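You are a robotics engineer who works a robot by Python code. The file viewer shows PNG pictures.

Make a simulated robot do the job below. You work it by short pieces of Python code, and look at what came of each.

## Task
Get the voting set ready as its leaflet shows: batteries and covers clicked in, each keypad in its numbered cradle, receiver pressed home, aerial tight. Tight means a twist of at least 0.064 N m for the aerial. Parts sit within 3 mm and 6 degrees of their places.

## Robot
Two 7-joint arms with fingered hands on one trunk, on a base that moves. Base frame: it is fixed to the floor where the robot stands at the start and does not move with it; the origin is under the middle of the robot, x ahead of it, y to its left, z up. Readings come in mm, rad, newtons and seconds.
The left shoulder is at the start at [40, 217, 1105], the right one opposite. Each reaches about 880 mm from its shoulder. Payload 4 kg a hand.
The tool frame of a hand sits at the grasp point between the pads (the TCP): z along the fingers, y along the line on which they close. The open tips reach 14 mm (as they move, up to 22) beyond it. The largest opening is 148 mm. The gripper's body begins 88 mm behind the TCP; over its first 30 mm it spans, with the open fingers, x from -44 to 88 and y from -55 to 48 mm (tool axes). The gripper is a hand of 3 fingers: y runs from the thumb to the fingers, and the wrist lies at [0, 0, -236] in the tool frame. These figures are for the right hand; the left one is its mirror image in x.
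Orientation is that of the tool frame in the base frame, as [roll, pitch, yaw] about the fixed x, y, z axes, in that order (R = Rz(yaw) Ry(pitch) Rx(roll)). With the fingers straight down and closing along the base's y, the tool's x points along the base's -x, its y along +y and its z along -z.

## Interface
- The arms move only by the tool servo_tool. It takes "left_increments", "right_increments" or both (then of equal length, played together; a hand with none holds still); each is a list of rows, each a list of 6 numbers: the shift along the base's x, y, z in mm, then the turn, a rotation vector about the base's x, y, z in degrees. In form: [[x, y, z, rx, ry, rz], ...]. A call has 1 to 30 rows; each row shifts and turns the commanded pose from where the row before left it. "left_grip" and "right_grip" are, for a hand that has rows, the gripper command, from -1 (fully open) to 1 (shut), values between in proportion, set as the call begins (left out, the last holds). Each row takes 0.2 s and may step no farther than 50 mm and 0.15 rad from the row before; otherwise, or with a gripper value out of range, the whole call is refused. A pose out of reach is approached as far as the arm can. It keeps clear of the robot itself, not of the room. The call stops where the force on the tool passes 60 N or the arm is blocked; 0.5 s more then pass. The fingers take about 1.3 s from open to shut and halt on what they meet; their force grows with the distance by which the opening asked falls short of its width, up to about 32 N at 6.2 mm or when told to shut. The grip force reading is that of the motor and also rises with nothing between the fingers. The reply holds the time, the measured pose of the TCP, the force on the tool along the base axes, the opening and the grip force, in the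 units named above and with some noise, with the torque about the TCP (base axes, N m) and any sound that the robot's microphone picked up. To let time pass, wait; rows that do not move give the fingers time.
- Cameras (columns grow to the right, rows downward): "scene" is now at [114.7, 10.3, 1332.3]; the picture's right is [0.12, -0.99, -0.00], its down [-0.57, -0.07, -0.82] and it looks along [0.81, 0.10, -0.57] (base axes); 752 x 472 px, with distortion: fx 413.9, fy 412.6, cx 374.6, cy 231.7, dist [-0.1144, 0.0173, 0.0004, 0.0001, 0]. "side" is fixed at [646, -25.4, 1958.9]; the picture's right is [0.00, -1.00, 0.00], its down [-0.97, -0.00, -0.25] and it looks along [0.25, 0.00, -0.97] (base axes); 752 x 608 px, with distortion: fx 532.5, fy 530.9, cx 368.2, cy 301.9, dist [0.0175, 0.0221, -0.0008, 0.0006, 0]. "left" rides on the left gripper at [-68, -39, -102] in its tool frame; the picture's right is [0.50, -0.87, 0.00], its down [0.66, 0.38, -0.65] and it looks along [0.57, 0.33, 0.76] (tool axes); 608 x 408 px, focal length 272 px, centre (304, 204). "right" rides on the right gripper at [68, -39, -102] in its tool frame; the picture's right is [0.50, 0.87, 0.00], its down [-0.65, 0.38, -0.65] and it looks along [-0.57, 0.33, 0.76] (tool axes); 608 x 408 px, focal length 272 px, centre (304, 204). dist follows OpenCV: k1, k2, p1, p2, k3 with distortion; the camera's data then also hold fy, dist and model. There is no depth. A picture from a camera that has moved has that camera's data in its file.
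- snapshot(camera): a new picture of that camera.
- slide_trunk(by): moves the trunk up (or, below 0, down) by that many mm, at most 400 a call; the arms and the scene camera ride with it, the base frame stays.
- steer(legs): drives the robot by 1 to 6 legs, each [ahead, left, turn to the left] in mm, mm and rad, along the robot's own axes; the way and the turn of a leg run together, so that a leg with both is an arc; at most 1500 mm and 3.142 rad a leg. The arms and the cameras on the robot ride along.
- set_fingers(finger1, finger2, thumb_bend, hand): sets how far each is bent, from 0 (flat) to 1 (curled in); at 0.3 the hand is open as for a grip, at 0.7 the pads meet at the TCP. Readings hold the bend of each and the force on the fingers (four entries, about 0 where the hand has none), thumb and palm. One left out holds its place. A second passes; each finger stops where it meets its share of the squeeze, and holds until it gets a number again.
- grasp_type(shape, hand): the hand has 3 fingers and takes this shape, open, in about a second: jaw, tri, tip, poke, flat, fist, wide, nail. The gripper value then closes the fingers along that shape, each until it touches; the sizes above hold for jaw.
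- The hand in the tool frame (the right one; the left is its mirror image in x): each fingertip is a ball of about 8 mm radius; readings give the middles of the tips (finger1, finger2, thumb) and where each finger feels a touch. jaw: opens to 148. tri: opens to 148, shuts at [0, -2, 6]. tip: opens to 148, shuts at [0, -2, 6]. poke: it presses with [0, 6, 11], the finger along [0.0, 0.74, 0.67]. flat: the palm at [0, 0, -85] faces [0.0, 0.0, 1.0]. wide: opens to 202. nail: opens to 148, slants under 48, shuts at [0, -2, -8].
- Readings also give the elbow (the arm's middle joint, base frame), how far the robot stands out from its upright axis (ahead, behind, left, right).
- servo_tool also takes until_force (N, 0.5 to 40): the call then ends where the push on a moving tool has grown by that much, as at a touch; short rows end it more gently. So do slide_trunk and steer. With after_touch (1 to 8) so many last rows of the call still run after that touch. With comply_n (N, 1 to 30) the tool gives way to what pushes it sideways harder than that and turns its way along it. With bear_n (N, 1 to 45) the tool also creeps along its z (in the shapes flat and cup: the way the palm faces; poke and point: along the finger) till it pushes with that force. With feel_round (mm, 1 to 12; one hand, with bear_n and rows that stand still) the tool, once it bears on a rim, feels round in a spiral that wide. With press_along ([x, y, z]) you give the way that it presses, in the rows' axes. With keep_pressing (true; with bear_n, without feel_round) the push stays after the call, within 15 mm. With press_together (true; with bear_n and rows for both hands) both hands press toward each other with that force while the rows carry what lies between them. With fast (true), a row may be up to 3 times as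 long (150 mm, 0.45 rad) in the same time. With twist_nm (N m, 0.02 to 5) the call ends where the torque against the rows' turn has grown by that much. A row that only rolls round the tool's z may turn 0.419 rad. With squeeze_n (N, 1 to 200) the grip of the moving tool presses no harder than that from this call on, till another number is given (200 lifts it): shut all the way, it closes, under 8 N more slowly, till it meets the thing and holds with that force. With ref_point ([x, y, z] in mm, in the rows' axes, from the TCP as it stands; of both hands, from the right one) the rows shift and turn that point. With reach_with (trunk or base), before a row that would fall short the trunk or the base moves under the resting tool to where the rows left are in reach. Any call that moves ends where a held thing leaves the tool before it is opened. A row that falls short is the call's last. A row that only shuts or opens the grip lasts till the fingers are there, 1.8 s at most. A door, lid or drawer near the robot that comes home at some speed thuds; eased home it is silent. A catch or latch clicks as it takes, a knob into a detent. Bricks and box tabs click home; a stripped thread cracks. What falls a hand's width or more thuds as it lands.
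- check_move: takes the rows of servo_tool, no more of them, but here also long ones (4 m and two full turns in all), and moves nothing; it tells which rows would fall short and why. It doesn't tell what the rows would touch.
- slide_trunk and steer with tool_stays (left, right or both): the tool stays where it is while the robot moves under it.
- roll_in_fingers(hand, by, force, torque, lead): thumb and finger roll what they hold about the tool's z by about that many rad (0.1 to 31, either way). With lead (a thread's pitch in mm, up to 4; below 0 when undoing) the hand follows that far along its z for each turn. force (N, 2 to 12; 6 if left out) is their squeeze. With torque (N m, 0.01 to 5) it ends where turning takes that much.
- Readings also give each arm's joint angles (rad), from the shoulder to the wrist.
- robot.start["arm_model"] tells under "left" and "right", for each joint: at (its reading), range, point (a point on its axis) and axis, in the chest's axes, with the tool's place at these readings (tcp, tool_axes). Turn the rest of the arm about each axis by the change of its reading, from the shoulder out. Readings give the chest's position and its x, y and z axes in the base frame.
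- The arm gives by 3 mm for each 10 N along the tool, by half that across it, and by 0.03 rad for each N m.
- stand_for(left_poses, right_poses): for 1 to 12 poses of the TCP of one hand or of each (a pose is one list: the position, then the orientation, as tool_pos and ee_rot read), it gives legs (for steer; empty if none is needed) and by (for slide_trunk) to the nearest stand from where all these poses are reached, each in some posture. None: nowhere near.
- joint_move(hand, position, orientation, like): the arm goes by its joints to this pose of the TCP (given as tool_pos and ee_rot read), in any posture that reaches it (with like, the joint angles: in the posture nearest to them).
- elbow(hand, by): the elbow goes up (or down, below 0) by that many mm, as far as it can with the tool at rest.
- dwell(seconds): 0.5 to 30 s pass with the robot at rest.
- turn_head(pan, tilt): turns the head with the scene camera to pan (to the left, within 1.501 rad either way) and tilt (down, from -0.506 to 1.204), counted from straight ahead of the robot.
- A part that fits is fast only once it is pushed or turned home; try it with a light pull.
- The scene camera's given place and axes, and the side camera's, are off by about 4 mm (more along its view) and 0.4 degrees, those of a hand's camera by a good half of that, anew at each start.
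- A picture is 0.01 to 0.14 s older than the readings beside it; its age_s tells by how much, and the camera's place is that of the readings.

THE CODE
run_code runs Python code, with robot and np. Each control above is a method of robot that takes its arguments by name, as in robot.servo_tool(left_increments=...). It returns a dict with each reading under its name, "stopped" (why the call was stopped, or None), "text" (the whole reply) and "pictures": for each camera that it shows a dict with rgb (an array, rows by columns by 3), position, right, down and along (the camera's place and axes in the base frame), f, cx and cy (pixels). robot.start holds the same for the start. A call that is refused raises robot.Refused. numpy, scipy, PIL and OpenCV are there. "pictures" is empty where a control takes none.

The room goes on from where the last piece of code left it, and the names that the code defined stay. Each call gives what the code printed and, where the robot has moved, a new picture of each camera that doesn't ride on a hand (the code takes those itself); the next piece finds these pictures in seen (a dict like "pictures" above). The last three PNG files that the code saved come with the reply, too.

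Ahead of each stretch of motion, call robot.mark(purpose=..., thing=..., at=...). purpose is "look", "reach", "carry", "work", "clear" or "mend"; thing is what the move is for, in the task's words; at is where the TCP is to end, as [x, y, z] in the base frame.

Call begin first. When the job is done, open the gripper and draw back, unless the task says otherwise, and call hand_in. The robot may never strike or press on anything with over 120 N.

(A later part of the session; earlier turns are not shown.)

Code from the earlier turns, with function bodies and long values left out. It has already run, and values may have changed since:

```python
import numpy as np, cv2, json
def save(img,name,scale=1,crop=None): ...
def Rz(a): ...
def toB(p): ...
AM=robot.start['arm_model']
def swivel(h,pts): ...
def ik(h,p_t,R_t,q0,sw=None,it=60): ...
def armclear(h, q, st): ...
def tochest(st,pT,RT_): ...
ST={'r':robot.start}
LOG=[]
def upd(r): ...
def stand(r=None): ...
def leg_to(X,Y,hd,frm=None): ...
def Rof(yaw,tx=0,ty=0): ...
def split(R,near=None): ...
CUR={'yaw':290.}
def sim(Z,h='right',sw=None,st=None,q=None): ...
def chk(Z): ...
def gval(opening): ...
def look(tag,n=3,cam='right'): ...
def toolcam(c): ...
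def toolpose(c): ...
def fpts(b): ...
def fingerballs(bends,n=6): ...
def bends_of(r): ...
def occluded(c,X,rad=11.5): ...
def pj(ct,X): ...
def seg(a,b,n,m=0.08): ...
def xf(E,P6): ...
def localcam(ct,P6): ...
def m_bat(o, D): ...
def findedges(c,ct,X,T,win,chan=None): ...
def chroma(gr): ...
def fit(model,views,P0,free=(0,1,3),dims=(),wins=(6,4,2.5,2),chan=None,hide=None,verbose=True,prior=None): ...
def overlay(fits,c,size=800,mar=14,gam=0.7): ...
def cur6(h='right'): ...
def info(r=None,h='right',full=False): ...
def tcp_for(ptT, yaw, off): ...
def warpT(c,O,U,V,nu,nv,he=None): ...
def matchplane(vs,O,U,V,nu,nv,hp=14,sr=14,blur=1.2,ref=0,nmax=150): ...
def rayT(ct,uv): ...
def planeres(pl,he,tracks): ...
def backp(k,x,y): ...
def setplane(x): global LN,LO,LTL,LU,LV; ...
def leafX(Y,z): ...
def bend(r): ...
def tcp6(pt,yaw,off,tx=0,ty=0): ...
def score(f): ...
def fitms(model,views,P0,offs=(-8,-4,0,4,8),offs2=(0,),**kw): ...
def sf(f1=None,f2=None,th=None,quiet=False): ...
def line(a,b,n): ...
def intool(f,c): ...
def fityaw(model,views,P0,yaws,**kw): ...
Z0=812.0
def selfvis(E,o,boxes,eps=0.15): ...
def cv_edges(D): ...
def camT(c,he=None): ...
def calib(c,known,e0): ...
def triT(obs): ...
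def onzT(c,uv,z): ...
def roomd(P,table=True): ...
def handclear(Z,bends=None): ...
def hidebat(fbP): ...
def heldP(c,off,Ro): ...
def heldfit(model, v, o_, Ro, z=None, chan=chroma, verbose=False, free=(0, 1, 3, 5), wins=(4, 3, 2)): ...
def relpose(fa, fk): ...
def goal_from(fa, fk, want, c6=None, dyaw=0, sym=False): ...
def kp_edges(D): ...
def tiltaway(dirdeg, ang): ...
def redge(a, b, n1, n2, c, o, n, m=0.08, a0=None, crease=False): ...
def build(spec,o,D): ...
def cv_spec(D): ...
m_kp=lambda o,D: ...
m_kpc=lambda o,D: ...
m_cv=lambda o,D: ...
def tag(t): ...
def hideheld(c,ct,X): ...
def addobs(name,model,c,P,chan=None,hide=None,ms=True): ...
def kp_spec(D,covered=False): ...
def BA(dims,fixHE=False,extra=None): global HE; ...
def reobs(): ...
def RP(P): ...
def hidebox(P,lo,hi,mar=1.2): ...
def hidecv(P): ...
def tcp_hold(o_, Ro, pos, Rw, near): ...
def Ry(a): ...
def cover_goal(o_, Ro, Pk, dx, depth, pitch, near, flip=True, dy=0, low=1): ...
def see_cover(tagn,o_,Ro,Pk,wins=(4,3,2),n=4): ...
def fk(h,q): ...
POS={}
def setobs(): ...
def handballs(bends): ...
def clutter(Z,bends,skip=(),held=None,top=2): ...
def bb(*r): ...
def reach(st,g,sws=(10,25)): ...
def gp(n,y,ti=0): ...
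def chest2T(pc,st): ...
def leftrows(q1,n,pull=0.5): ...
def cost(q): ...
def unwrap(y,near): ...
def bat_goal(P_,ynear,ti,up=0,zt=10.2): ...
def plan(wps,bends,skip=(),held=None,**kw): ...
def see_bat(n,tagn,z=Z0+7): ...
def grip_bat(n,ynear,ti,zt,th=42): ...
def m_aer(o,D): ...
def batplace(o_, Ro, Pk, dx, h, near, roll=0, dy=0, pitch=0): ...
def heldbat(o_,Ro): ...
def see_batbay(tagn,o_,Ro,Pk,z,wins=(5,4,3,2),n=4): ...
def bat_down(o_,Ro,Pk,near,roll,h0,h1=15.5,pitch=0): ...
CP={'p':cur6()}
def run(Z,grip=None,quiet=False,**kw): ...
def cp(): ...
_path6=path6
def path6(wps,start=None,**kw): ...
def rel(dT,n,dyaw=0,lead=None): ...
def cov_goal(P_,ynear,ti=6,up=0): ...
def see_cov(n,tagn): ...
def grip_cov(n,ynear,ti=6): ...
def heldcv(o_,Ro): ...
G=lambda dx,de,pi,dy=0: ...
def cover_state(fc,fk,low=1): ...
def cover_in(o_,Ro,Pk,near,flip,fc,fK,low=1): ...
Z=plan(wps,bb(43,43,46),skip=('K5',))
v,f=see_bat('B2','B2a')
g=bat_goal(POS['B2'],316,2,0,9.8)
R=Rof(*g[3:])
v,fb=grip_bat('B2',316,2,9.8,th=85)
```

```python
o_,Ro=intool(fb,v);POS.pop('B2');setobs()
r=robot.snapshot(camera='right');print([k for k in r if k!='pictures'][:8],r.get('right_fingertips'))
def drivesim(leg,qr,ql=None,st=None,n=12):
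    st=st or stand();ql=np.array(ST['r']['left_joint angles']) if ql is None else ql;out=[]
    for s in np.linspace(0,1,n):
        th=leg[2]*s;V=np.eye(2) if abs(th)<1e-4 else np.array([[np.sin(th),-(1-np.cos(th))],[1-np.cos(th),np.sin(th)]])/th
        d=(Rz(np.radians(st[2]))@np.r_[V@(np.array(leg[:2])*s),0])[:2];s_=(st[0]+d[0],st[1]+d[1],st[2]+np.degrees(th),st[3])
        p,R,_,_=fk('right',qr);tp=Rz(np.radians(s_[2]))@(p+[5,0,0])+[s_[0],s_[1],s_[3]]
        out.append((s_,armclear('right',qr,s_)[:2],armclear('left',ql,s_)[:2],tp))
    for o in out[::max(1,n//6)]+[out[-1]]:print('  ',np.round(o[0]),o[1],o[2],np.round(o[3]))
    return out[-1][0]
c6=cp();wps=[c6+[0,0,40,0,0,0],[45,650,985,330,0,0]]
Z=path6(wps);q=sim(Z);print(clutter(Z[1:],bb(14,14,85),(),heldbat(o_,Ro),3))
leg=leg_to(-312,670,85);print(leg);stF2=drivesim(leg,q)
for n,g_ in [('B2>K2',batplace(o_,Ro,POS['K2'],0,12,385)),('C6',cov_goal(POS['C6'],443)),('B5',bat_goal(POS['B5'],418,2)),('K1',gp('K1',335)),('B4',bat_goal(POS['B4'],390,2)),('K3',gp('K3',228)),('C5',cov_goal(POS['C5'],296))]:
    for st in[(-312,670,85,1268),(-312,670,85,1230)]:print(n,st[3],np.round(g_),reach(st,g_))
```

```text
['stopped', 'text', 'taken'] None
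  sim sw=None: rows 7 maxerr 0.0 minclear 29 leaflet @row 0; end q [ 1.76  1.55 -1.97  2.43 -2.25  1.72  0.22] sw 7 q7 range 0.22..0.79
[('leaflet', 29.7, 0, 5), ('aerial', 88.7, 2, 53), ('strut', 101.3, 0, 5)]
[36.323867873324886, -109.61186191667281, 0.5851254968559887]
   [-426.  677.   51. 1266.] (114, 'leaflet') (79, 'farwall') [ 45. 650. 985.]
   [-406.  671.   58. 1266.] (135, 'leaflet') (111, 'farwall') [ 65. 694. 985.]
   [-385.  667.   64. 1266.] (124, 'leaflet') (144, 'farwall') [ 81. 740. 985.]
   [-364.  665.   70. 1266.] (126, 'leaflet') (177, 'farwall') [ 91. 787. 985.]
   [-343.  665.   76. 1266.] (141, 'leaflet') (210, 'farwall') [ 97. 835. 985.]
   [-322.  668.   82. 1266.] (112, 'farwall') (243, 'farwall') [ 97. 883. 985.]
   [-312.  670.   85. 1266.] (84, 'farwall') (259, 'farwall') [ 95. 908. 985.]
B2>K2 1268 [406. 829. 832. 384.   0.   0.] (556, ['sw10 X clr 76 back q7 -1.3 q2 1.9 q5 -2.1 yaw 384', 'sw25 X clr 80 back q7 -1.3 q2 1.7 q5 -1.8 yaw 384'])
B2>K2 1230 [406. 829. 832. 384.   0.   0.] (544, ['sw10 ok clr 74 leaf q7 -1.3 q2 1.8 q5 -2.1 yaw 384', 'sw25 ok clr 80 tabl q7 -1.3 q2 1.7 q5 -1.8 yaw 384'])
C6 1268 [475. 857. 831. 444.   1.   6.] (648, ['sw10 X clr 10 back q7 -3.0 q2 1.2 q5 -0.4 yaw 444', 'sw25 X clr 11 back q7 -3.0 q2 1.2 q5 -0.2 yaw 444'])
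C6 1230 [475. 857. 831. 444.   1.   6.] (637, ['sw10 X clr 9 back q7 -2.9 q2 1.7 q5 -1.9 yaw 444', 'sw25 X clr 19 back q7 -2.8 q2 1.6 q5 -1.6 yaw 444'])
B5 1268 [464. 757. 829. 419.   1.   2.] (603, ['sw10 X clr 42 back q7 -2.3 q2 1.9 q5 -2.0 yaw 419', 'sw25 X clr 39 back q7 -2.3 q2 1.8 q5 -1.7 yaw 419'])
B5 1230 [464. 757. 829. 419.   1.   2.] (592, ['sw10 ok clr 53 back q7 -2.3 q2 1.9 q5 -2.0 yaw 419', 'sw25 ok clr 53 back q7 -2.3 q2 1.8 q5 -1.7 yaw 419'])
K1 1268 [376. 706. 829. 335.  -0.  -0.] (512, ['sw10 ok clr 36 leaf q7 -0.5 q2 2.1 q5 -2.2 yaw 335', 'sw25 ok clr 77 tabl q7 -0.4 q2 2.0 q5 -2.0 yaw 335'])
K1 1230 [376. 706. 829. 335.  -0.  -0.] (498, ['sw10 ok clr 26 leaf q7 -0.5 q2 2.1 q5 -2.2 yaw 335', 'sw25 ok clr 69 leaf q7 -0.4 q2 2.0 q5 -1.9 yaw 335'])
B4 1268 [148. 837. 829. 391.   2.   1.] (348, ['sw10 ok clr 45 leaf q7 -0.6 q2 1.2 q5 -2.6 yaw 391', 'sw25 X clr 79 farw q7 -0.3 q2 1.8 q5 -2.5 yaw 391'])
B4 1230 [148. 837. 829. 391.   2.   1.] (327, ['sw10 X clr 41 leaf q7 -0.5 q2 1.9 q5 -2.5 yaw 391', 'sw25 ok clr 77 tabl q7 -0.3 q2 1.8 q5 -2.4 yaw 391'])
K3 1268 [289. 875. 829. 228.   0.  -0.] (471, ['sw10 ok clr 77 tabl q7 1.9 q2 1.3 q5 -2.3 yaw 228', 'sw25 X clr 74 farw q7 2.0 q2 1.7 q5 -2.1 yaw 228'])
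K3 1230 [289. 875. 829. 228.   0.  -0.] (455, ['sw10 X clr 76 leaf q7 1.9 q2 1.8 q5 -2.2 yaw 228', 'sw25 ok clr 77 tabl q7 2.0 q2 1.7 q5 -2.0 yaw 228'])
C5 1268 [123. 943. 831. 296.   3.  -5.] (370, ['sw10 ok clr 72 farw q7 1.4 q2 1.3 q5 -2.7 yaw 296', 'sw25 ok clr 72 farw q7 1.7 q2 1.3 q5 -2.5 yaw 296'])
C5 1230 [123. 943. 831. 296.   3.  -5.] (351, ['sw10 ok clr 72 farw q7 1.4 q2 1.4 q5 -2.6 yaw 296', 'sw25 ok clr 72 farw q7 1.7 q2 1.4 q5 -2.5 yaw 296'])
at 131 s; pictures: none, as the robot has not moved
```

```python
print([ (np.round(r_,2)) for r_ in AM['right']['range']]);print(AM['right']['point'][1])
def seqsim(st,q,goals,zc=975,verbose=True):
    prev=None;worst=[]
    for n,g_ in goals:
        if prev is None:
            p,R,_,_=fk('right',q);Rc=Rz(np.radians(st[2]));tp=Rc@(p+[5,0,0])+[st[0],st[1],st[3]];prev=np.r_[tp,split(Rc@R,g_[3])]
        a=prev.copy();a[2]=max(zc,a[2]);b=g_.copy();b[2]=zc
        Z=_path6([a,b,g_],start=prev);es=[];cl=[]
        for z in Z[1:]:
            pc,Rc=tochest(st,z[:3],Rof(*z[3:]));q,e=ik('right',pc,Rc,q,None,25);es.append(e);cl.append(armclear('right',q,st)[:2])
        w=pc-Rc[:,2]*236;d=np.linalg.norm(w-np.array(AM['right']['point'][1]))
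        if verbose:print(f"   {n:6s} d {d:.0f} err {max(es):.1f} clr {min(cl)} sw {np.degrees(swivel('right',fk('right',q)[2])):.0f} q {q}")
        prev=g_
    return q
goals=[('B2>K2',batplace(o_,Ro,POS['K2'],0,12,385)),('C6',cov_goal(POS['C6'],443,3)),('K2c',gp('K2',385,3)),('B5',bat_goal(POS['B5'],418,1)),('K1',gp('K1',335)),('B4',bat_goal(POS['B4'],390,2)),('K3',gp('K3',228)),('C5',cov_goal(POS['C5'],296)),('K3c',gp('K3',228,8))]
q0=sim(Z)
for st in[(-310,670,85,1230),(-308,710,88,1230),(-308,710,88,1190),(-308,740,85,1240)]:
    print(st);seqsim(st,q0,goals,950)
```

```text
[array([-1.15,  2.97]), array([-0.4 ,  2.57]), array([-2.57,  2.57]), array([0.03, 2.51]), array([-2.86,  2.86]), array([-2.86,  2.86]), array([-3.,  3.])]
[35.0, -216.1, 1.1]
  sim sw=None: rows 7 maxerr 0.0 minclear 29 leaflet @row 0; end q [ 1.76  1.55 -1.97  2.43 -2.25  1.72  0.22] sw 7 q7 range 0.22..0.79
(-310, 670, 85, 1230)
   B2>K2  d 542 err 0.0 clr (80, 'table') sw 25 q [ 1.77  1.73 -2.31  1.35 -1.82  1.23 -1.24]
   C6     d 624 err 0.0 clr (37, 'backwall') sw 45 q [ 1.25  1.42 -2.07  0.72 -1.24  1.26 -2.79]
   K2c    d 544 err 0.0 clr (37, 'backwall') sw 21 q [ 1.97  1.77 -2.43  1.34 -1.84  1.26 -1.3 ]
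   B5     d 586 err 0.0 clr (56, 'backwall') sw 23 q [ 1.96  1.81 -2.44  1.06 -1.76  1.31 -2.24]
   K1     d 496 err 0.0 clr (-21, 'leaflet') sw -4 q [ 2.08  2.22 -2.16  1.59 -2.4   1.7  -0.68]
   B4     d 326 err 0.0 clr (-19, 'leaflet') sw 18 q [ 1.97  1.84 -2.57  2.31 -2.47  1.39 -0.41]
   K3     d 454 err 28.6 clr (20, 'leaflet') sw -20 q [ 2.65  2.12 -2.57  1.79 -2.71  2.    1.49]
   C5     d 350 err 21.7 clr (22, 'leaflet') sw 33 q [ 1.83  1.28 -2.56  2.22 -2.44  1.18  1.81]
   K3c    d 443 err 5.8 clr (69, 'leaflet') sw 21 q [ 2.03  1.66 -2.57  1.84 -2.26  1.4   2.1 ]
(-308, 710, 88, 1230)
   B2>K2  d 531 err 0.0 clr (21, 'farwall') sw 16 q [ 1.85  1.96 -2.24  1.42 -2.    1.36 -1.34]
   C6     d 612 err 0.0 clr (37, 'backwall') sw 47 q [ 1.52  1.59 -2.38  0.85 -1.2   1.18 -2.79]
   K2c    d 533 err 0.0 clr (37, 'backwall') sw 10 q [ 1.97  1.99 -2.27  1.4  -2.04  1.42 -1.41]
   B5     d 582 err 0.0 clr (56, 'backwall') sw 16 q [ 1.9   1.99 -2.26  1.09 -1.9   1.39 -2.33]
   K1     d 497 err 0.0 clr (-13, 'leaflet') sw -1 q [ 1.97  2.36 -2.06  1.59 -2.36  1.65 -0.77]
   B4     d 307 err 0.0 clr (-11, 'leaflet') sw 14 q [ 1.89  2.11 -2.45  2.37 -2.56  1.5  -0.6 ]
   K3     d 435 err 2.2 clr (23, 'leaflet') sw -22 q [ 2.47  2.28 -2.37  1.87 -2.82  2.11  1.34]
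   C5     d 316 err 0.2 clr (23, 'leaflet') sw 30 q [ 1.82  1.51 -2.57  2.34 -2.59  1.3   1.74]
   K3c    d 421 err 0.0 clr (47, 'leaflet') sw -3 q [ 2.28  2.08 -2.48  1.93 -2.67  1.88  1.7 ]
(-308, 710, 88, 1190)
   B2>K2  d 520 err 0.0 clr (20, 'farwall') sw 7 q [ 1.87  2.01 -2.08  1.47 -2.14  1.58 -1.41]
   C6     d 602 err 0.0 clr (37, 'backwall') sw 30 q [ 1.56  1.69 -2.13  0.94 -1.56  1.38 -2.74]
   K2c    d 522 err 0.0 clr (37, 'backwall') sw 5 q [ 1.92  2.02 -2.1   1.46 -2.12  1.57 -1.45]
   B5     d 572 err 0.0 clr (50, 'leaflet') sw 11 q [ 1.82  2.02 -2.07  1.16 -2.    1.53 -2.35]
   K1     d 485 err 0.0 clr (-43, 'leaflet') sw -8 q [ 1.97  2.37 -1.93  1.65 -2.44  1.85 -0.85]
   B4     d 287 err 7.9 clr (-43, 'leaflet') sw 6 q [ 1.91  2.17 -2.28  2.45 -2.54  1.71 -0.73]
   K3     d 421 err 9.9 clr (-7, 'leaflet') sw -25 q [ 2.46  2.25 -2.27  1.93 -2.86  2.27  1.26]
   C5     d 297 err 0.1 clr (34, 'leaflet') sw 18 q [ 2.03  1.62 -2.57  2.41 -2.55  1.53  1.54]
   K3c    d 407 err 0.0 clr (39, 'leaflet') sw -11 q [ 2.3   2.11 -2.35  1.99 -2.77  2.11  1.55]
(-308, 740, 85, 1240)
   B2>K2  d 530 err 0.0 clr (16, 'farwall') sw 18 q [ 1.86  1.93 -2.29  1.42 -1.97  1.31 -1.35]
   C6     d 610 err 0.0 clr (37, 'backwall') sw 50 q [ 1.48  1.56 -2.39  0.86 -1.15  1.14 -2.81]
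   K2c    d 532 err 0.0 clr (37, 'backwall') sw 12 q [ 1.99  1.98 -2.33  1.41 -2.02  1.38 -1.42]
   B5     d 584 err 0.0 clr (56, 'backwall') sw 18 q [ 1.93  1.96 -2.33  1.08 -1.86  1.35 -2.35]
   K1     d 501 err 0.0 clr (-4, 'leaflet') sw 0 q [ 1.97  2.34 -2.1   1.57 -2.34  1.61 -0.79]
   B4     d 307 err 3.4 clr (-3, 'leaflet') sw 16 q [ 1.89  2.12 -2.5   2.38 -2.59  1.47 -0.62]
   K3     d 432 err 8.6 clr (23, 'leaflet') sw -21 q [ 2.48  2.29 -2.4   1.89 -2.82  2.08  1.32]
   C5     d 310 err 0.3 clr (23, 'leaflet') sw 33 q [ 1.75  1.47 -2.57  2.36 -2.66  1.27  1.8 ]
   K3c    d 418 err 0.2 clr (52, 'leaflet') sw -1 q [ 2.27  2.07 -2.52  1.95 -2.66  1.82  1.72]
at 131 s; pictures: none, as the robot has not moved
```

```python
ql=np.array(ST['r']['left_joint angles'])
for st in[(-310,725,62,1265),(-310,725,70,1265),(-310,725,70,1230),(-310,700,55,1265),(-310,740,76,1265)]:
    print(st,armclear('left',ql,st)[:2]);seqsim(st,q0,goals,950)
print([l for l in ST['r']['text'].split('\n') if l.startswith(('stands','trunk','right joints'))])
```

```text
(-310, 725, 62, 1265) (77, 'farwall')
   B2>K2  d 571 err 0.0 clr (80, 'table') sw 30 q [ 1.36  1.18 -2.    1.17 -1.69  1.13 -1.27]
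   C6     d 651 err 31.3 clr (37, 'backwall') sw 43 q [ 1.24  0.84 -2.1   0.33 -1.22  1.38 -2.97]
   K2c    d 572 err 33.9 clr (37, 'backwall') sw 42 q [ 1.54  1.13 -2.35  1.16 -1.38  0.96 -1.33]
   B5     d 610 err 0.0 clr (56, 'backwall') sw 49 q [ 1.44  1.16 -2.35  0.86 -1.19  1.06 -2.32]
   K1     d 520 err 0.0 clr (56, 'backwall') sw 39 q [ 1.79  1.45 -2.57  1.48 -1.69  0.94 -0.34]
   B4     d 365 err 0.0 clr (77, 'table') sw 36 q [ 1.6   1.16 -2.43  2.16 -2.37  1.01 -0.11]
   K3     d 488 err 0.0 clr (77, 'table') sw 30 q [ 1.48  1.16 -2.15  1.63 -1.95  1.07  2.04]
   C5     d 394 err 0.0 clr (72, 'farwall') sw 29 q [ 1.51  0.85 -2.24  2.04 -2.42  1.19  1.7 ]
   K3c    d 480 err 0.0 clr (72, 'farwall') sw 30 q [ 1.5   1.09 -2.18  1.67 -2.12  1.2   2.18]
(-310, 725, 70, 1265) (118, 'farwall')
   B2>K2  d 556 err 0.0 clr (80, 'table') sw 36 q [ 1.42  1.38 -2.14  1.27 -1.63  1.04 -1.23]
   C6     d 636 err 0.0 clr (37, 'backwall') sw 40 q [ 1.2   1.09 -1.99  0.53 -1.3   1.31 -2.87]
   K2c    d 558 err 0.0 clr (37, 'backwall') sw 38 q [ 1.47  1.37 -2.22  1.26 -1.52  0.98 -1.29]
   B5     d 599 err 0.0 clr (56, 'backwall') sw 48 q [ 1.43  1.37 -2.33  0.96 -1.23  1.01 -2.29]
   K1     d 511 err 32.3 clr (35, 'leaflet') sw 8 q [ 2.26  1.91 -2.57  1.52 -2.17  1.39 -0.53]
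   B4     d 347 err 21.5 clr (55, 'leaflet') sw 36 q [ 1.6   1.38 -2.45  2.22 -2.46  1.04 -0.11]
   K3     d 470 err 0.0 clr (77, 'table') sw 36 q [ 1.66  1.33 -2.41  1.72 -1.93  0.97  2.11]
   C5     d 370 err 0.0 clr (72, 'farwall') sw 34 q [ 1.58  1.   -2.38  2.14 -2.49  1.13  1.84]
   K3c    d 460 err 0.0 clr (72, 'farwall') sw 36 q [ 1.66  1.26 -2.42  1.76 -2.11  1.1   2.27]
(-310, 725, 70, 1230) (118, 'farwall')
   B2>K2  d 544 err 0.0 clr (80, 'table') sw 29 q [ 1.51  1.44 -2.09  1.34 -1.75  1.18 -1.24]
   C6     d 626 err 0.0 clr (37, 'backwall') sw 33 q [ 1.3   1.18 -1.95  0.69 -1.47  1.36 -2.79]
   K2c    d 546 err 0.0 clr (37, 'backwall') sw 30 q [ 1.55  1.44 -2.15  1.33 -1.66  1.12 -1.28]
   B5     d 589 err 0.0 clr (56, 'backwall') sw 37 q [ 1.56  1.46 -2.27  1.05 -1.46  1.15 -2.24]
   K1     d 498 err 0.0 clr (-2, 'leaflet') sw 2 q [ 2.26  1.96 -2.47  1.58 -2.3   1.6  -0.62]
   B4     d 328 err 0.0 clr (0, 'leaflet') sw 30 q [ 1.8   1.44 -2.53  2.3  -2.41  1.16 -0.22]
   K3     d 456 err 0.0 clr (77, 'table') sw 31 q [ 1.86  1.38 -2.51  1.78 -1.95  1.08  2.07]
   C5     d 352 err 0.0 clr (72, 'farwall') sw 34 q [ 1.72  1.02 -2.44  2.21 -2.43  1.17  1.81]
   K3c    d 446 err 0.0 clr (72, 'farwall') sw 33 q [ 1.85  1.3  -2.52  1.83 -2.11  1.18  2.22]
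(-310, 700, 55, 1265) (70, 'farwall')
   B2>K2  d 596 err 0.0 clr (80, 'table') sw 26 q [ 1.34  0.93 -1.94  0.99 -1.7   1.22 -1.34]
   C6     d 677 err 41.1 clr (44, 'backwall') sw -131 q [ 1.22  0.55 -2.24  0.04 -1.05  1.51 -3.  ]
   K2c    d 597 err 1419.1 clr (44, 'backwall') sw -175 q [ 1.22  0.11  1.68  0.98  1.39  1.62 -2.68]
   B5     d 629 err 4.2 clr (56, 'backwall') sw 129 q [ 1.45  0.53  2.57  0.65  0.5   1.15 -2.95]
   K1     d 535 err 0.0 clr (56, 'backwall') sw 140 q [ 1.59  0.32  2.35  1.39  1.12  0.94 -2.05]
   B4     d 398 err 52.8 clr (36, 'farwall') sw 152 q [ 1.52 -0.4   2.25  2.03  1.66  1.19 -3.  ]
   K3     d 520 err 52.6 clr (36, 'farwall') sw 160 q [ 1.43 -0.22  2.04  1.47  1.32  1.25  0.03]
   C5     d 435 err 68.8 clr (36, 'farwall') sw 131 q [ 1.74 -0.4   2.57  1.89  1.75  0.63 -1.19]
   K3c    d 514 err 68.9 clr (36, 'farwall') sw 144 q [ 1.57 -0.2   2.31  1.51  1.2   0.83  0.26]
(-310, 740, 76, 1265) (136, 'farwall')
   B2>K2  d 545 err 0.0 clr (80, 'table') sw 38 q [ 1.61  1.56 -2.36  1.33 -1.61  0.99 -1.24]
   C6     d 625 err 0.0 clr (37, 'backwall') sw 48 q [ 1.21  1.29 -2.12  0.7  -1.16  1.18 -2.84]
   K2c    d 548 err 0.0 clr (37, 'backwall') sw 40 q [ 1.79  1.55 -2.57  1.32 -1.51  0.94 -1.3 ]
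   B5     d 594 err 0.0 clr (56, 'backwall') sw 52 q [ 1.61  1.54 -2.57  1.   -1.16  0.96 -2.34]
   K1     d 509 err 0.0 clr (13, 'leaflet') sw 3 q [ 2.14  2.12 -2.37  1.53 -2.3   1.51 -0.68]
   B4     d 332 err 0.0 clr (14, 'leaflet') sw 37 q [ 1.68  1.6  -2.57  2.28 -2.54  1.07 -0.17]
   K3     d 454 err 1.2 clr (77, 'table') sw 33 q [ 1.84  1.56 -2.57  1.79 -2.03  1.02  2.08]
   C5     d 345 err 0.0 clr (72, 'farwall') sw 33 q [ 1.51  1.21 -2.35  2.23 -2.61  1.2   1.83]
   K3c    d 442 err 0.0 clr (72, 'farwall') sw 35 q [ 1.81  1.47 -2.57  1.84 -2.2   1.12  2.26]
['trunk travel left (down, up): [-437.0, 69.0]', 'stands out: [301.0, 276.0, 430.0, 651.0]']
at 131 s; pictures: none, as the robot has not moved
```

```python
for st in[(-306,730,66,1225),(-306,730,68,1250)]:
    print(st,armclear('left',ql,st)[:2]);seqsim(st,q0,goals,950)
leg=leg_to(-308,728,67);print(leg);stF2=drivesim(leg,q0)
print([ (np.round(stand(r_)),) for r_ in LOG[::12] if 'chest position' in r_])
```

```text
(-306, 730, 66, 1225) (92, 'farwall')
   B2>K2  d 545 err 0.0 clr (80, 'table') sw 26 q [ 1.48  1.36 -2.03  1.34 -1.78  1.22 -1.24]
   C6     d 627 err 0.0 clr (37, 'backwall') sw 30 q [ 1.33  1.1  -1.94  0.68 -1.52  1.39 -2.78]
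   K2c    d 547 err 0.0 clr (37, 'backwall') sw 27 q [ 1.5   1.36 -2.06  1.32 -1.7   1.17 -1.27]
   B5     d 587 err 0.0 clr (56, 'backwall') sw 34 q [ 1.5   1.39 -2.15  1.05 -1.53  1.2  -2.22]
   K1     d 496 err 0.0 clr (40, 'leaflet') sw 14 q [ 2.13  1.78 -2.53  1.59 -2.09  1.39 -0.48]
   B4     d 330 err 0.0 clr (40, 'leaflet') sw 28 q [ 1.66  1.36 -2.35  2.29 -2.39  1.2  -0.24]
   K3     d 458 err 0.0 clr (77, 'table') sw 26 q [ 1.62  1.33 -2.19  1.77 -2.01  1.19  2.03]
   C5     d 357 err 0.0 clr (72, 'farwall') sw 25 q [ 1.58  1.   -2.21  2.19 -2.44  1.31  1.68]
   K3c    d 448 err 0.0 clr (72, 'farwall') sw 26 q [ 1.63  1.26 -2.21  1.82 -2.17  1.32  2.15]
(-306, 730, 68, 1250) (103, 'farwall')
   B2>K2  d 549 err 0.0 clr (80, 'table') sw 32 q [ 1.45  1.37 -2.09  1.31 -1.71  1.11 -1.22]
   C6     d 630 err 0.0 clr (37, 'backwall') sw 36 q [ 1.26  1.11 -1.97  0.63 -1.41  1.32 -2.8 ]
   K2c    d 551 err 0.0 clr (37, 'backwall') sw 33 q [ 1.48  1.37 -2.15  1.3  -1.61  1.05 -1.27]
   B5     d 592 err 0.0 clr (56, 'backwall') sw 41 q [ 1.46  1.39 -2.25  1.02 -1.38  1.08 -2.24]
   K1     d 503 err 6.9 clr (44, 'leaflet') sw 18 q [ 2.1   1.8  -2.57  1.56 -2.05  1.29 -0.46]
   B4     d 338 err 0.0 clr (57, 'leaflet') sw 32 q [ 1.58  1.37 -2.37  2.26 -2.45  1.12 -0.17]
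   K3     d 463 err 0.0 clr (77, 'table') sw 30 q [ 1.6   1.34 -2.26  1.75 -1.99  1.08  2.08]
   C5     d 363 err 0.0 clr (72, 'farwall') sw 29 q [ 1.54  1.01 -2.27  2.17 -2.49  1.24  1.75]
   K3c    d 453 err 0.0 clr (72, 'farwall') sw 31 q [ 1.6   1.27 -2.27  1.8  -2.16  1.21  2.22]
[104.47485167044714, -75.1237679084105, 0.2709662314970093]
   [-426.  677.   51. 1266.] (114, 'leaflet') (79, 'farwall') [ 45. 650. 985.]
   [-403.  684.   54. 1266.] (137, 'leaflet') (84, 'farwall') [ 68. 680. 985.]
   [-381.  692.   57. 1266.] (126, 'leaflet') (88, 'farwall') [ 90. 711. 985.]
   [-360.  701.   60. 1266.] (121, 'leaflet') (92, 'farwall') [110. 744. 985.]
   [-339.  711.   63. 1266.] (123, 'leaflet') (95, 'farwall') [128. 777. 985.]
   [-318.  722.   66. 1266.] (130, 'leaflet') (98, 'farwall') [145. 811. 985.]
   [-308.  728.   67. 1266.] (135, 'leaflet') (100, 'farwall') [153. 828. 985.]
[(array([  95., -407.,   68., 1221.]),), (array([  37., -396.,  110., 1222.]),), (array([  39., -396.,  110., 1217.]),), (array([  39., -398.,  110., 1225.]),), (array([-425.,  679.,   51., 1266.]),), (array([-426.,  677.,   51., 1266.]),)]
at 131 s; pictures: none, as the robot has not moved
```

```python
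robot.mark(purpose='carry',thing='battery for keypad 2',at=toB(batplace(o_,Ro,POS['K2'],0,30,385)[:3]).tolist())
run(Z,quiet=True)
leg=leg_to(-315,728,67.5)
r=upd(robot.steer(legs=[leg]));print(r['stopped'],stand())
r=upd(robot.slide_trunk(by=float(1222-stand()[3])));print(r['stopped'],stand())
CUR['yaw']=346;CP['p']=cur6();info()
v=look('B2carry',3);fb=fit(m_bat,[v],heldP(v,o_,Ro),free=(0,1,2,3,5),chan=chroma,wins=(3,2));print(intool(fb,v))
save(v['rgb'],'b.png',1.5)
```

```text
None (np.float64(-313.4614165909635), np.float64(729.9784436726077), np.float64(67.49149672346456), np.float64(1266.6))
None (np.float64(-314.733389924006), np.float64(728.114967048414), np.float64(67.4857677847806), np.float64(1221.3))
t 136.4 stop None | [145.95 833.54 939.97 345.53   0.     0.13] | F [-0.07 -0.72  0.2 ] M [ 0.01 -0.01  0.  ] w 59.6 gf 4.8
   ff [5.1, 5.0, 0.0, 0.0, 0.1, 0.1] tips [[12.1, 4.4, 1.3], [-10.5, 4.3, 0.6], [0.1, -69.6, 7.9]] | q7 0.21 sw 7 clear (92, 'leaflet')
   >> ['right_touch: [[7.1, 5.2, 7.0], [-6.3, 6.2, 7.1], -]']
fit [145.86 831.23 931.18  76.62  -0.09   1.38] {} n 52 med 0.08 in 0.98
(array([0.51, 2.26, 8.79]), array([[-0.02, -1.  , -0.  ],
       [-1.  ,  0.02, -0.02],
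       [ 0.02,  0.  , -1.  ]]))
at 136 s; pictures: scene, side, b.png
```

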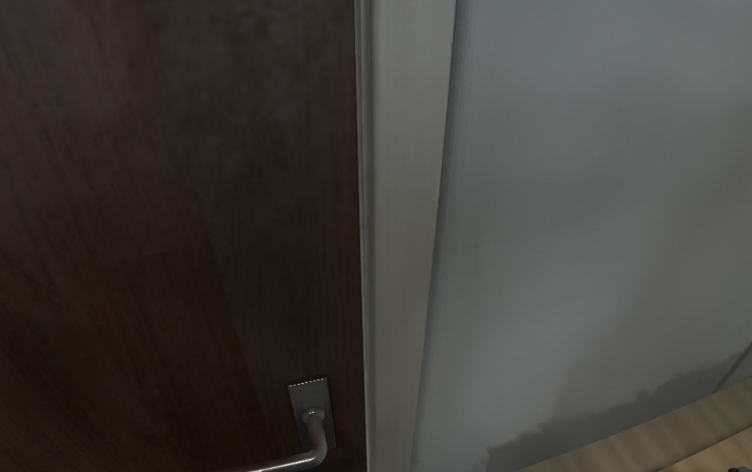

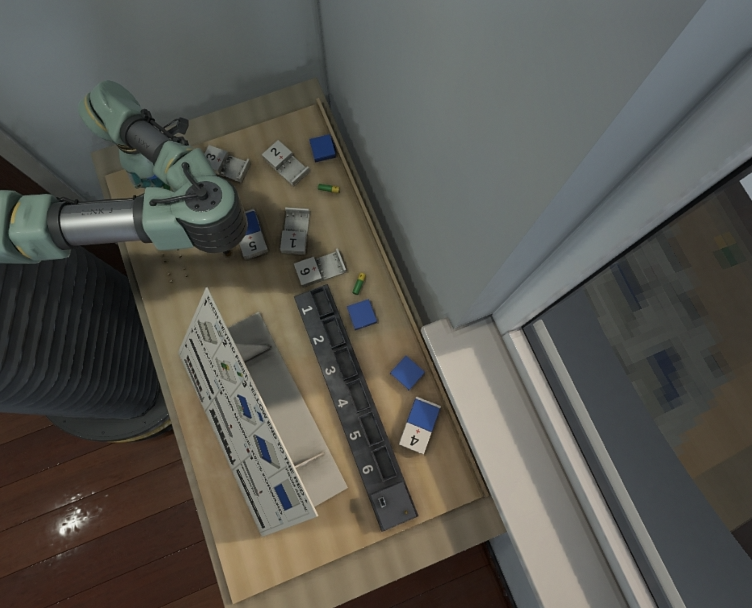

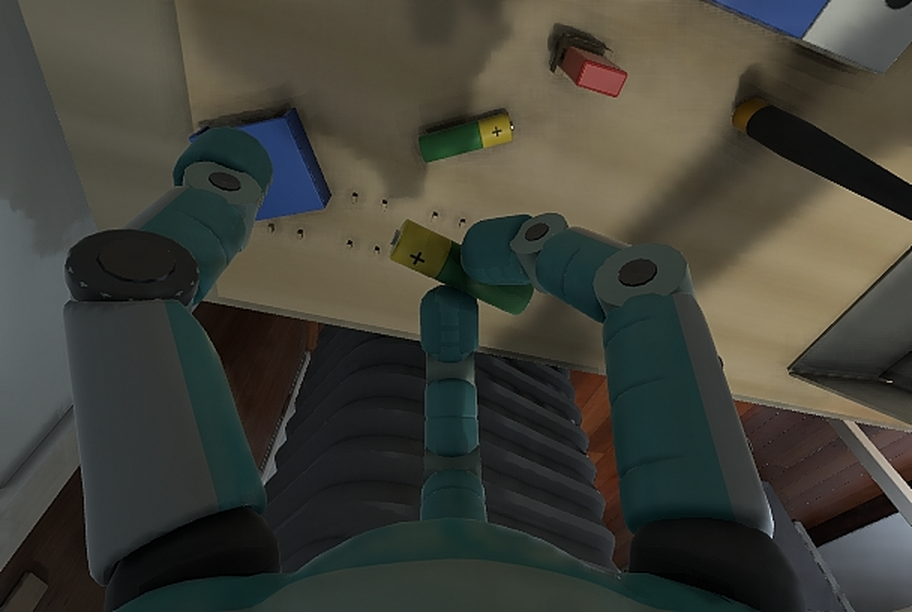

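```python
print(ST['r']['text'])
for r_ in LOG[-8:]:print(r_['time'],r_['right_bend'],r_['right_fingertips'][2])
print([(r_['time'],r_['right_bend'][2],r_['right_fingertips'][2]) for r_ in LOG if r_['right_bend'][2]<0.42][::3])
print(fpts(0.3),fpts(0.2),fpts(0.37))
```

```text
time: 136.4
left_tool_pos: [939.3, 1095.0, 380.6]
left_ee_rot: [-2.957, -0.056, -2.077]
left_ft_force: [-0.3, 0.6, -0.1]
left_ft_torque: [0.0, 0.0, 0.0]
left_width: 148.1
left_grasp_force: 0.0
left_shape: jaw
left_bend: [0.3, 0.3, 0.3]
left_finger forces: [0.1, 0.1, 0.0, 0.0, 0.1, 0.0]
left_fingertips: [[-70.9, 41.0, 6.1], [70.9, 40.7, 6.1], [0.0, -81.7, 6.3]]
left_joint angles: [-0.155, 0.494, -1.339, 0.742, -1.121, -0.188, -1.065]
left_elbow: [913.5, 1160.8, 886.4]
right_tool_pos: [1172.8, 407.6, 940.0]
right_ee_rot: [3.14, 0.002, -1.448]
right_ft_force: [-0.7, -0.2, 0.2]
right_ft_torque: [-0.01, -0.01, 0.0]
right_width: 59.6
right_grasp_force: 4.8
right_shape: fingers
right_bend: [0.7, 0.7, 0.46]
right_finger forces: [5.1, 5.0, 0.0, 0.0, 0.1, 0.1]
right_fingertips: [[12.1, 4.4, 1.3], [-10.5, 4.3, 0.6], [0.1, -69.6, 7.9]]
right_touch: [[7.1, 5.2, 7.0], [-6.3, 6.2, 7.1], -]
right_joint angles: [1.681, 1.566, -1.876, 2.443, -2.255, 1.735, 0.215]
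right_elbow: [972.0, 213.8, 1216.4]
trunk travel left (down, up): [-392.0, 113.0]
robot x, y, heading: [911.2, 800.1, -0.014]
stands out: [351.0, 276.0, 430.0, 650.0]
chest position: [912.1, 796.6, 1221.3]
chest axes: [[0.9998, -0.0177, -0.0014], [0.0177, 0.9998, 0.0007], [0.0014, -0.0008, 1.0]]
head pan, tilt: [0.122, 0.602]
124.3 [0.51, 0.5, 0.49] [0.2, -46.5, 6.4]
125.7 [0.51, 0.51, 0.49] [0.2, -46.5, 6.4]
128.3 [0.58, 0.58, 0.58] [0.0, -30.3, 5.6]
129.5 [0.58, 0.58, 0.58] [0.0, -30.3, 5.6]
130.8 [0.7, 0.7, 0.46] [-0.7, -65.6, 8.0]
133.3 [0.7, 0.7, 0.46] [0.1, -69.6, 7.9]
135.1 [0.7, 0.7, 0.46] [0.1, -69.6, 7.9]
136.4 [0.7, 0.7, 0.46] [0.1, -69.6, 7.9]
[(2.1, 0.3, [-0.4, -81.7, 6.3]), (19.5, 0.31, [0.2, -83.8, 5.1]), (23.9, 0.31, [0.2, -83.8, 5.1]), (26.8, 0.3, [0.1, -88.3, 4.5]), (29.9, 0.3, [0.1, -88.3, 4.5]), (39.1, 0.3, [0.1, -88.3, 4.5]), (43.3, 0.31, [-0.6, -85.3, 5.2]), (47.4, 0.31, [-0.6, -85.3, 5.2])]
[[ 38.  -97. ]
 [ 64.6 -46.6]
 [ 75.5 -16.3]
 [ 82.    6. ]] [[ 38.  -97. ]
 [ 64.6 -46.6]
 [ 75.5 -16.3]
 [100.5   6. ]] [[ 38.   -97.  ]
 [ 62.12 -44.95]
 [ 67.78 -14.47]
 [ 69.05   6.  ]]
at 136 s; pictures: none, as the robot has not moved
```

```python
r=upd(robot.set_fingers(hand='right',thumb_bend=0.27));info();print(r['right_bend'])
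v=look('B2carry2',3);fb=fit(m_bat,[v],heldP(v,o_,Ro),free=(0,1,2,3,5),chan=chroma,wins=(3,2));o_,Ro=intool(fb,v);print(o_,Ro[:,0])
Pk=POS['K2'].copy();g=batplace(o_,Ro,Pk,-0.4,38,385);print(g)
c6=cp();wps=[[300,835,935,370,0,0],g+[0,0,30,0,0,0],g]
Z=plan(wps,bends_of(ST['r']),held=heldbat(o_,Ro))
```

```text
t 137.3 stop None | [145.83 833.24 939.58 345.54  -0.     0.14] | F [-0.12  0.8  -0.3 ] M [-0.03 -0.01  0.  ] w 67.8 gf 5.4
   ff [5.1, 5.0, 0.1, 0.0, 0.0, 0.1] tips [[12.1, 4.4, 1.3], [-10.5, 4.3, 0.6], [-0.6, -77.8, 7.5]] | q7 0.22 sw 7 clear (92, 'leaflet')
   >> ['right_mean force: [0.11, 0.22, 0.1]', 'right_touch: [[6.5, 5.0, 6.3], [-5.3, 6.3, 8.2], -]']
[0.7, 0.7, 0.34]
fit [145.74 830.94 930.8   76.59  -0.09   1.37] {} n 52 med 0.06 in 0.98
[0.5  2.25 8.78] [-0.02 -1.    0.02]
[406.77 829.39 858.83 384.01   1.22   0.57]
  sim sw=None: rows 10 maxerr 0.0 minclear 87 leaflet @row 2; end q [ 1.52  1.43 -1.97  1.34 -1.82  1.33 -1.3 ] sw 22 q7 range -1.31..0.20
  clutter [('K2', 8.5, 9, 70), ('C6', 38.6, 9, 11), ('K3', 50.7, 9, 53)]
  check: every row is in reach
at 137 s; pictures: scene, side
```

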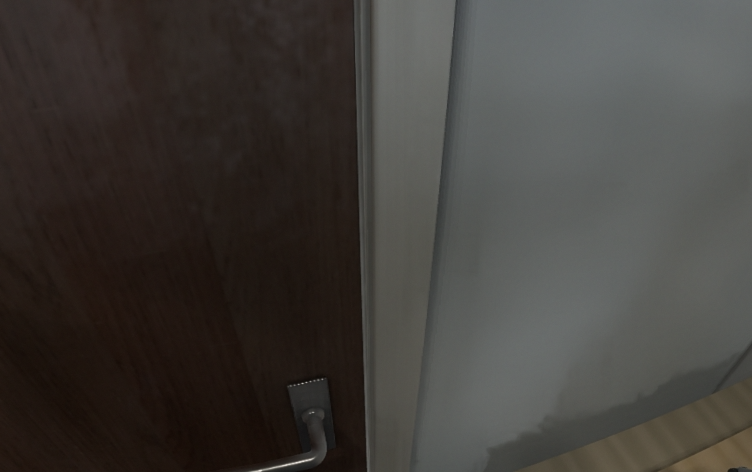

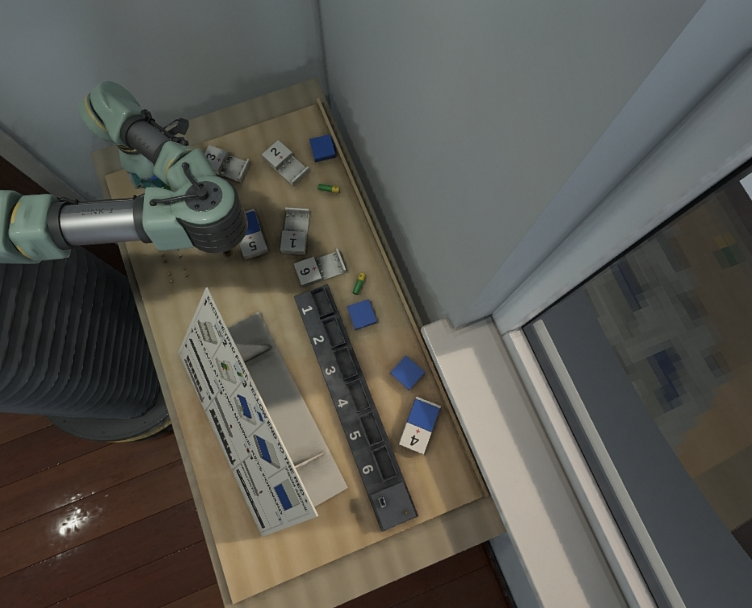

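```python
run(Z)
v,fb,fK=see_batbay('B2h',o_,Ro,Pk,8.3)
save(overlay([fb,fK],v),'a.png');save(v['rgb'],'b.png',1.5)
```

```text
t 140.5 stop None | [406.44 828.73 858.87 384.04   1.31   0.49] | F [-0.84  0.33 -0.2 ] M [-0.02  0.01 -0.03] w 69.7 gf 5.5
   ff [5.4, 4.9, 0.0, 0.1, 0.1, 0.0] tips [[12.1, 4.4, 1.3], [-10.5, 4.3, 0.6], [0.1, -80.2, 5.9]] | q7 -1.31 sw 19 clear (95, 'backwall')
   >> ['right_touch: [[6.9, 4.6, 7.9], [-6.2, 5.3, 7.9], -]']
   miss [-0.34 -0.66  0.04  0.03  0.09 -0.08] | tcp reading miss [-0.31 -1.88  0.67]
fit [407.43 826.91 812.29 115.21   0.     0.  ] {} n 117 med 0.22 in 0.74
  battery in keypad [ 0.44 -0.91 38.24 -0.35 -0.33  0.86] | in tool [1.05 1.81 8.3 ] [-0.01 -1.    0.04] free [0.57 2.16 9.04]
at 140 s; pictures: scene, side, a.png, b.png
```

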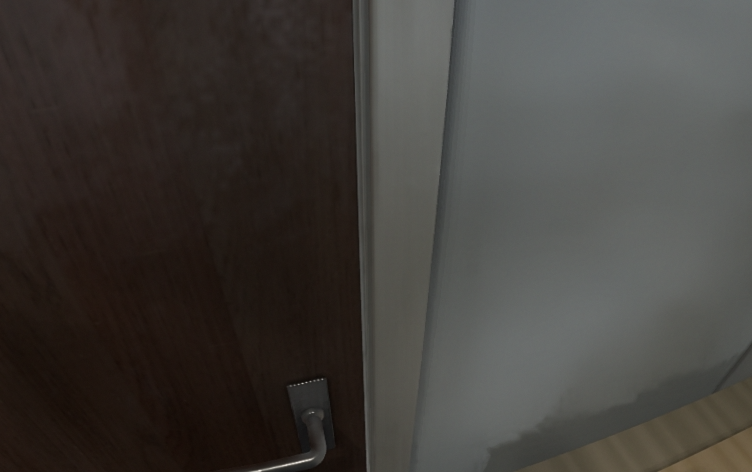

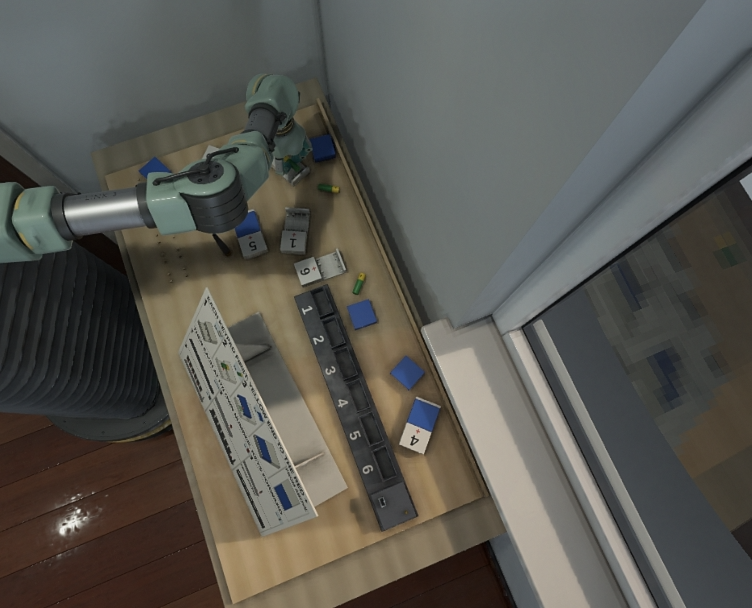

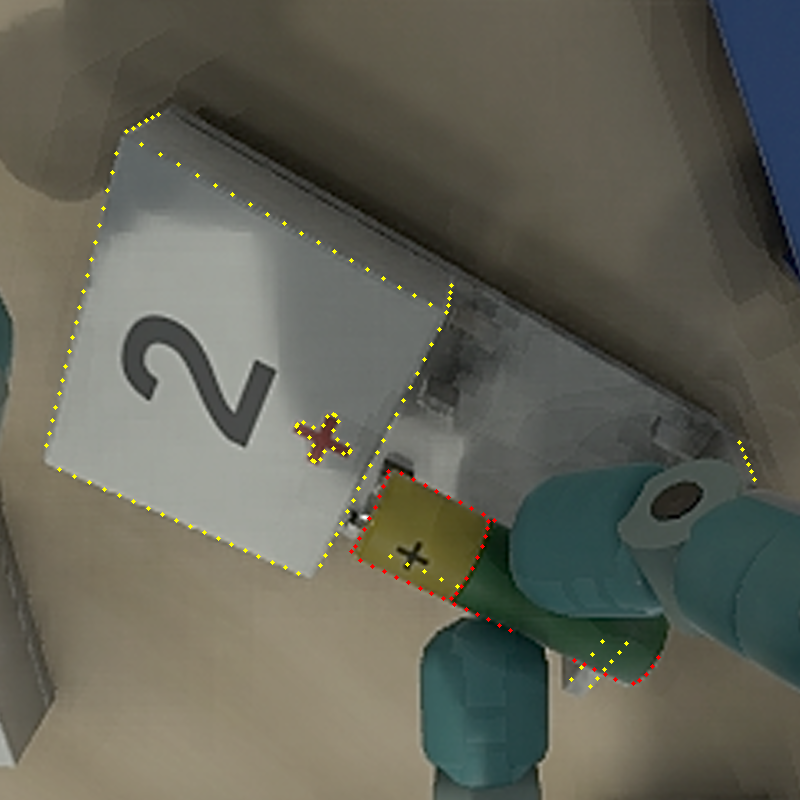

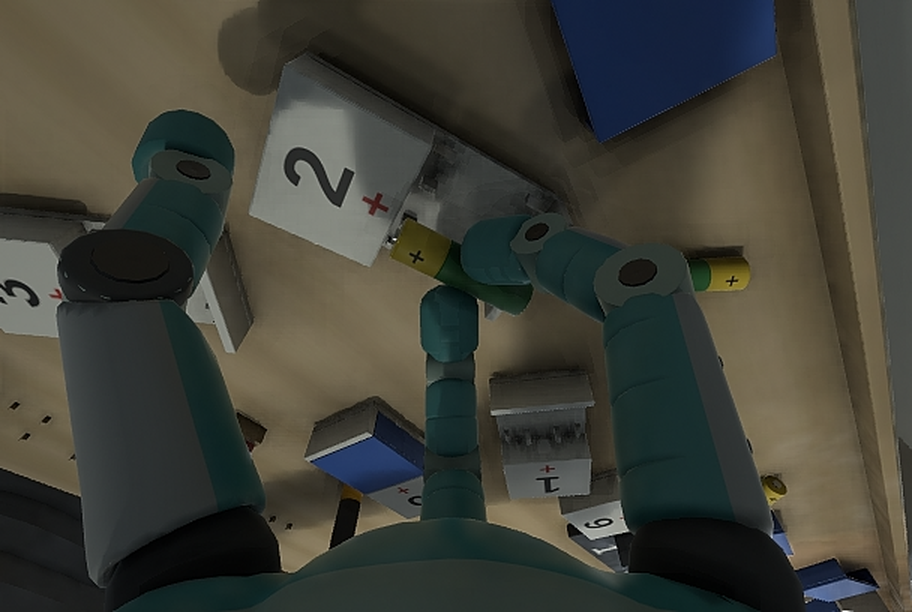

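```python
o_,Ro=intool(fb,v);Pk=fK['P'].copy();Pk[2]=Z0;POS['K2']=Pk.copy()
def bat_step(fb,fK,v,h,near,n,dx=-0.4,roll=0,**kw):
    # relative move from what this picture shows to the battery at height h over the bay
    o_,Ro=intool(fb,v);p,R=toolpose(v);a=np.r_[p,split(R,near)];g=batplace(o_,Ro,fK['P'],dx,h,near,roll)
    return run(line(a,g,n),**kw)
bat_step(fb,fK,v,30.5,385,3,squeeze_n=28)
v,fb,fK=see_batbay('B2d',o_,Ro,Pk,8.3)
save(overlay([fb,fK],v),'a.png')
```

```text
t 141.5 stop None | [405.75 828.3  850.37 384.54   2.02   1.07] | F [ 0.46  0.36 -0.5 ] M [0.   0.01 0.01] w 78.9 gf 4.7
   ff [5.4, 5.0, 0.1, 0.0, 0.1, 0.1] tips [[12.1, 4.4, 1.3], [-10.5, 4.3, 0.6], [0.0, -88.9, 2.8]] | q7 -1.32 sw 21 clear (95, 'backwall')
   >> ['right_touch: [[6.8, 5.3, 7.0], [-6.0, 5.8, 8.3], -]']
   miss [-0.29  0.83 -0.79  0.14 -0.01  0.11] | tcp reading miss [0.21 0.03 0.04]
fit [407.16 827.17 812.17 115.36   0.     0.  ] {} n 110 med 0.2 in 0.77
  battery in keypad [ 0.14 -0.27 29.83  0.1  -0.12  0.11] | in tool [1.1  1.81 8.3 ] [-0.02 -1.    0.04] free [0.46 2.27 9.29]
at 142 s; pictures: scene, side, a.png
```

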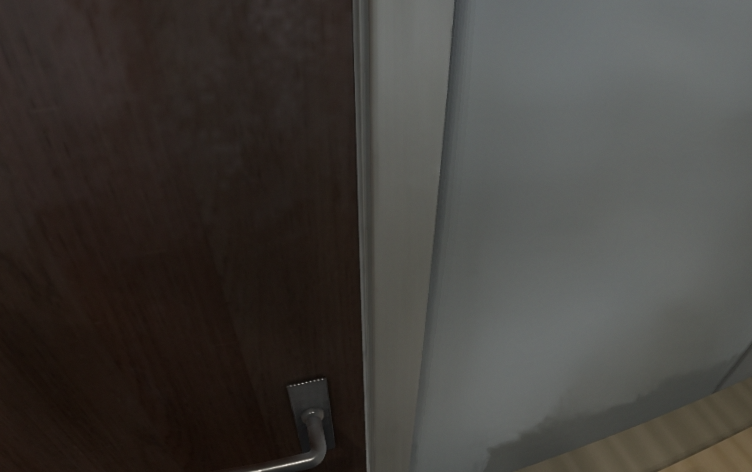

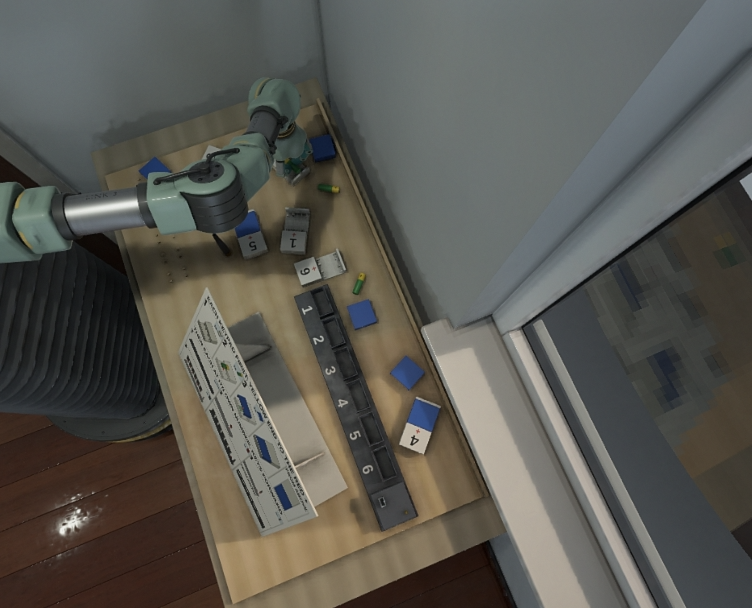

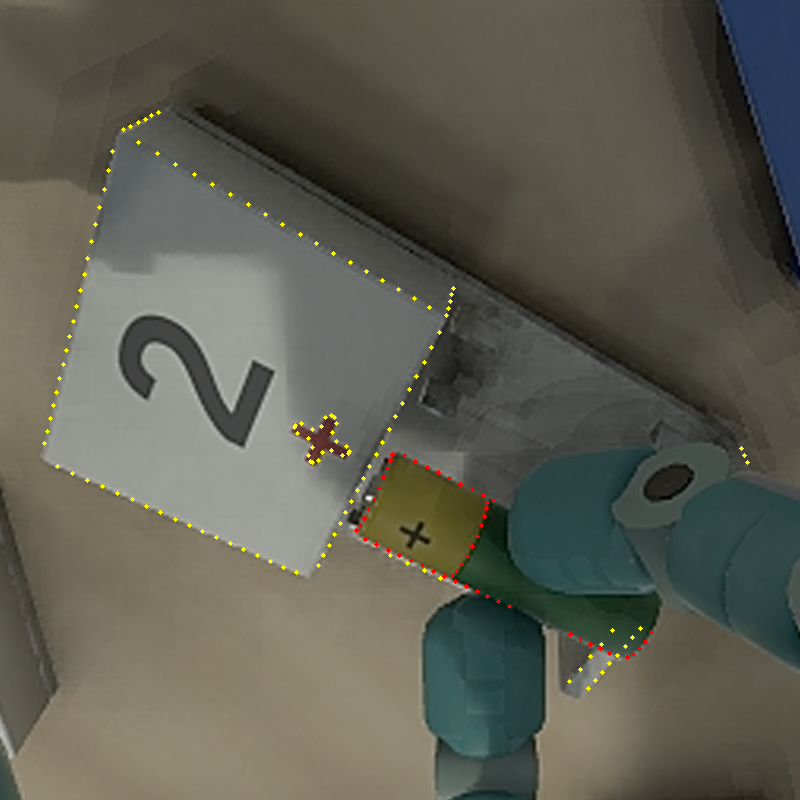

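```python
bat_step(fb,fK,v,15.0,385,6,until_force=3)
o_,Ro=intool(fb,v)
v,fb,fK=see_batbay('B2c',o_,Ro,Pk,8.3)
save(overlay([fb,fK],v),'a.png')
```

```text
t 143.6 stop stopped in row 6 (right hand): the force on the tool changed by as much as was asked; the commanded pose now lies on the row's line, as far along as the tool got | [405.33 827.65 837.48 384.55   1.97   1.01] | F [-0.51  1.17 -0.6 ] M [-0.01  0.01 -0.02] w 78.7 gf 5.9
   ff [5.9, 5.4, 0.1, 0.0, 0.1, 0.0] tips [[12.1, 4.4, 1.3], [-10.5, 4.3, 0.6], [0.0, -88.9, 2.8]] | q7 -1.31 sw 23 clear (89, 'table')
   >> ['right_touch: [[7.7, 5.1, 7.2], [-6.2, 6.6, 8.6], -]', "stopped in row 6 (right hand): the force on the tool changed by as much as was asked; the commanded pose now lies on the row's line, as far along as the tool got"]
   miss [-0.4  -0.03  1.94  0.1  -0.2  -0.02] | tcp reading miss [-0.97 -0.68  2.95]
fit [407.35 827.19 812.23 115.09   0.     0.  ] {} n 120 med 0.2 in 0.79
  battery in keypad [-0.61  0.69 16.88  2.01 -0.15  1.11] | in tool [0.99 2.2  8.3 ] [-0.04 -1.    0.06] free [1.25 2.   7.89]
at 144 s; pictures: scene, side, a.png
```

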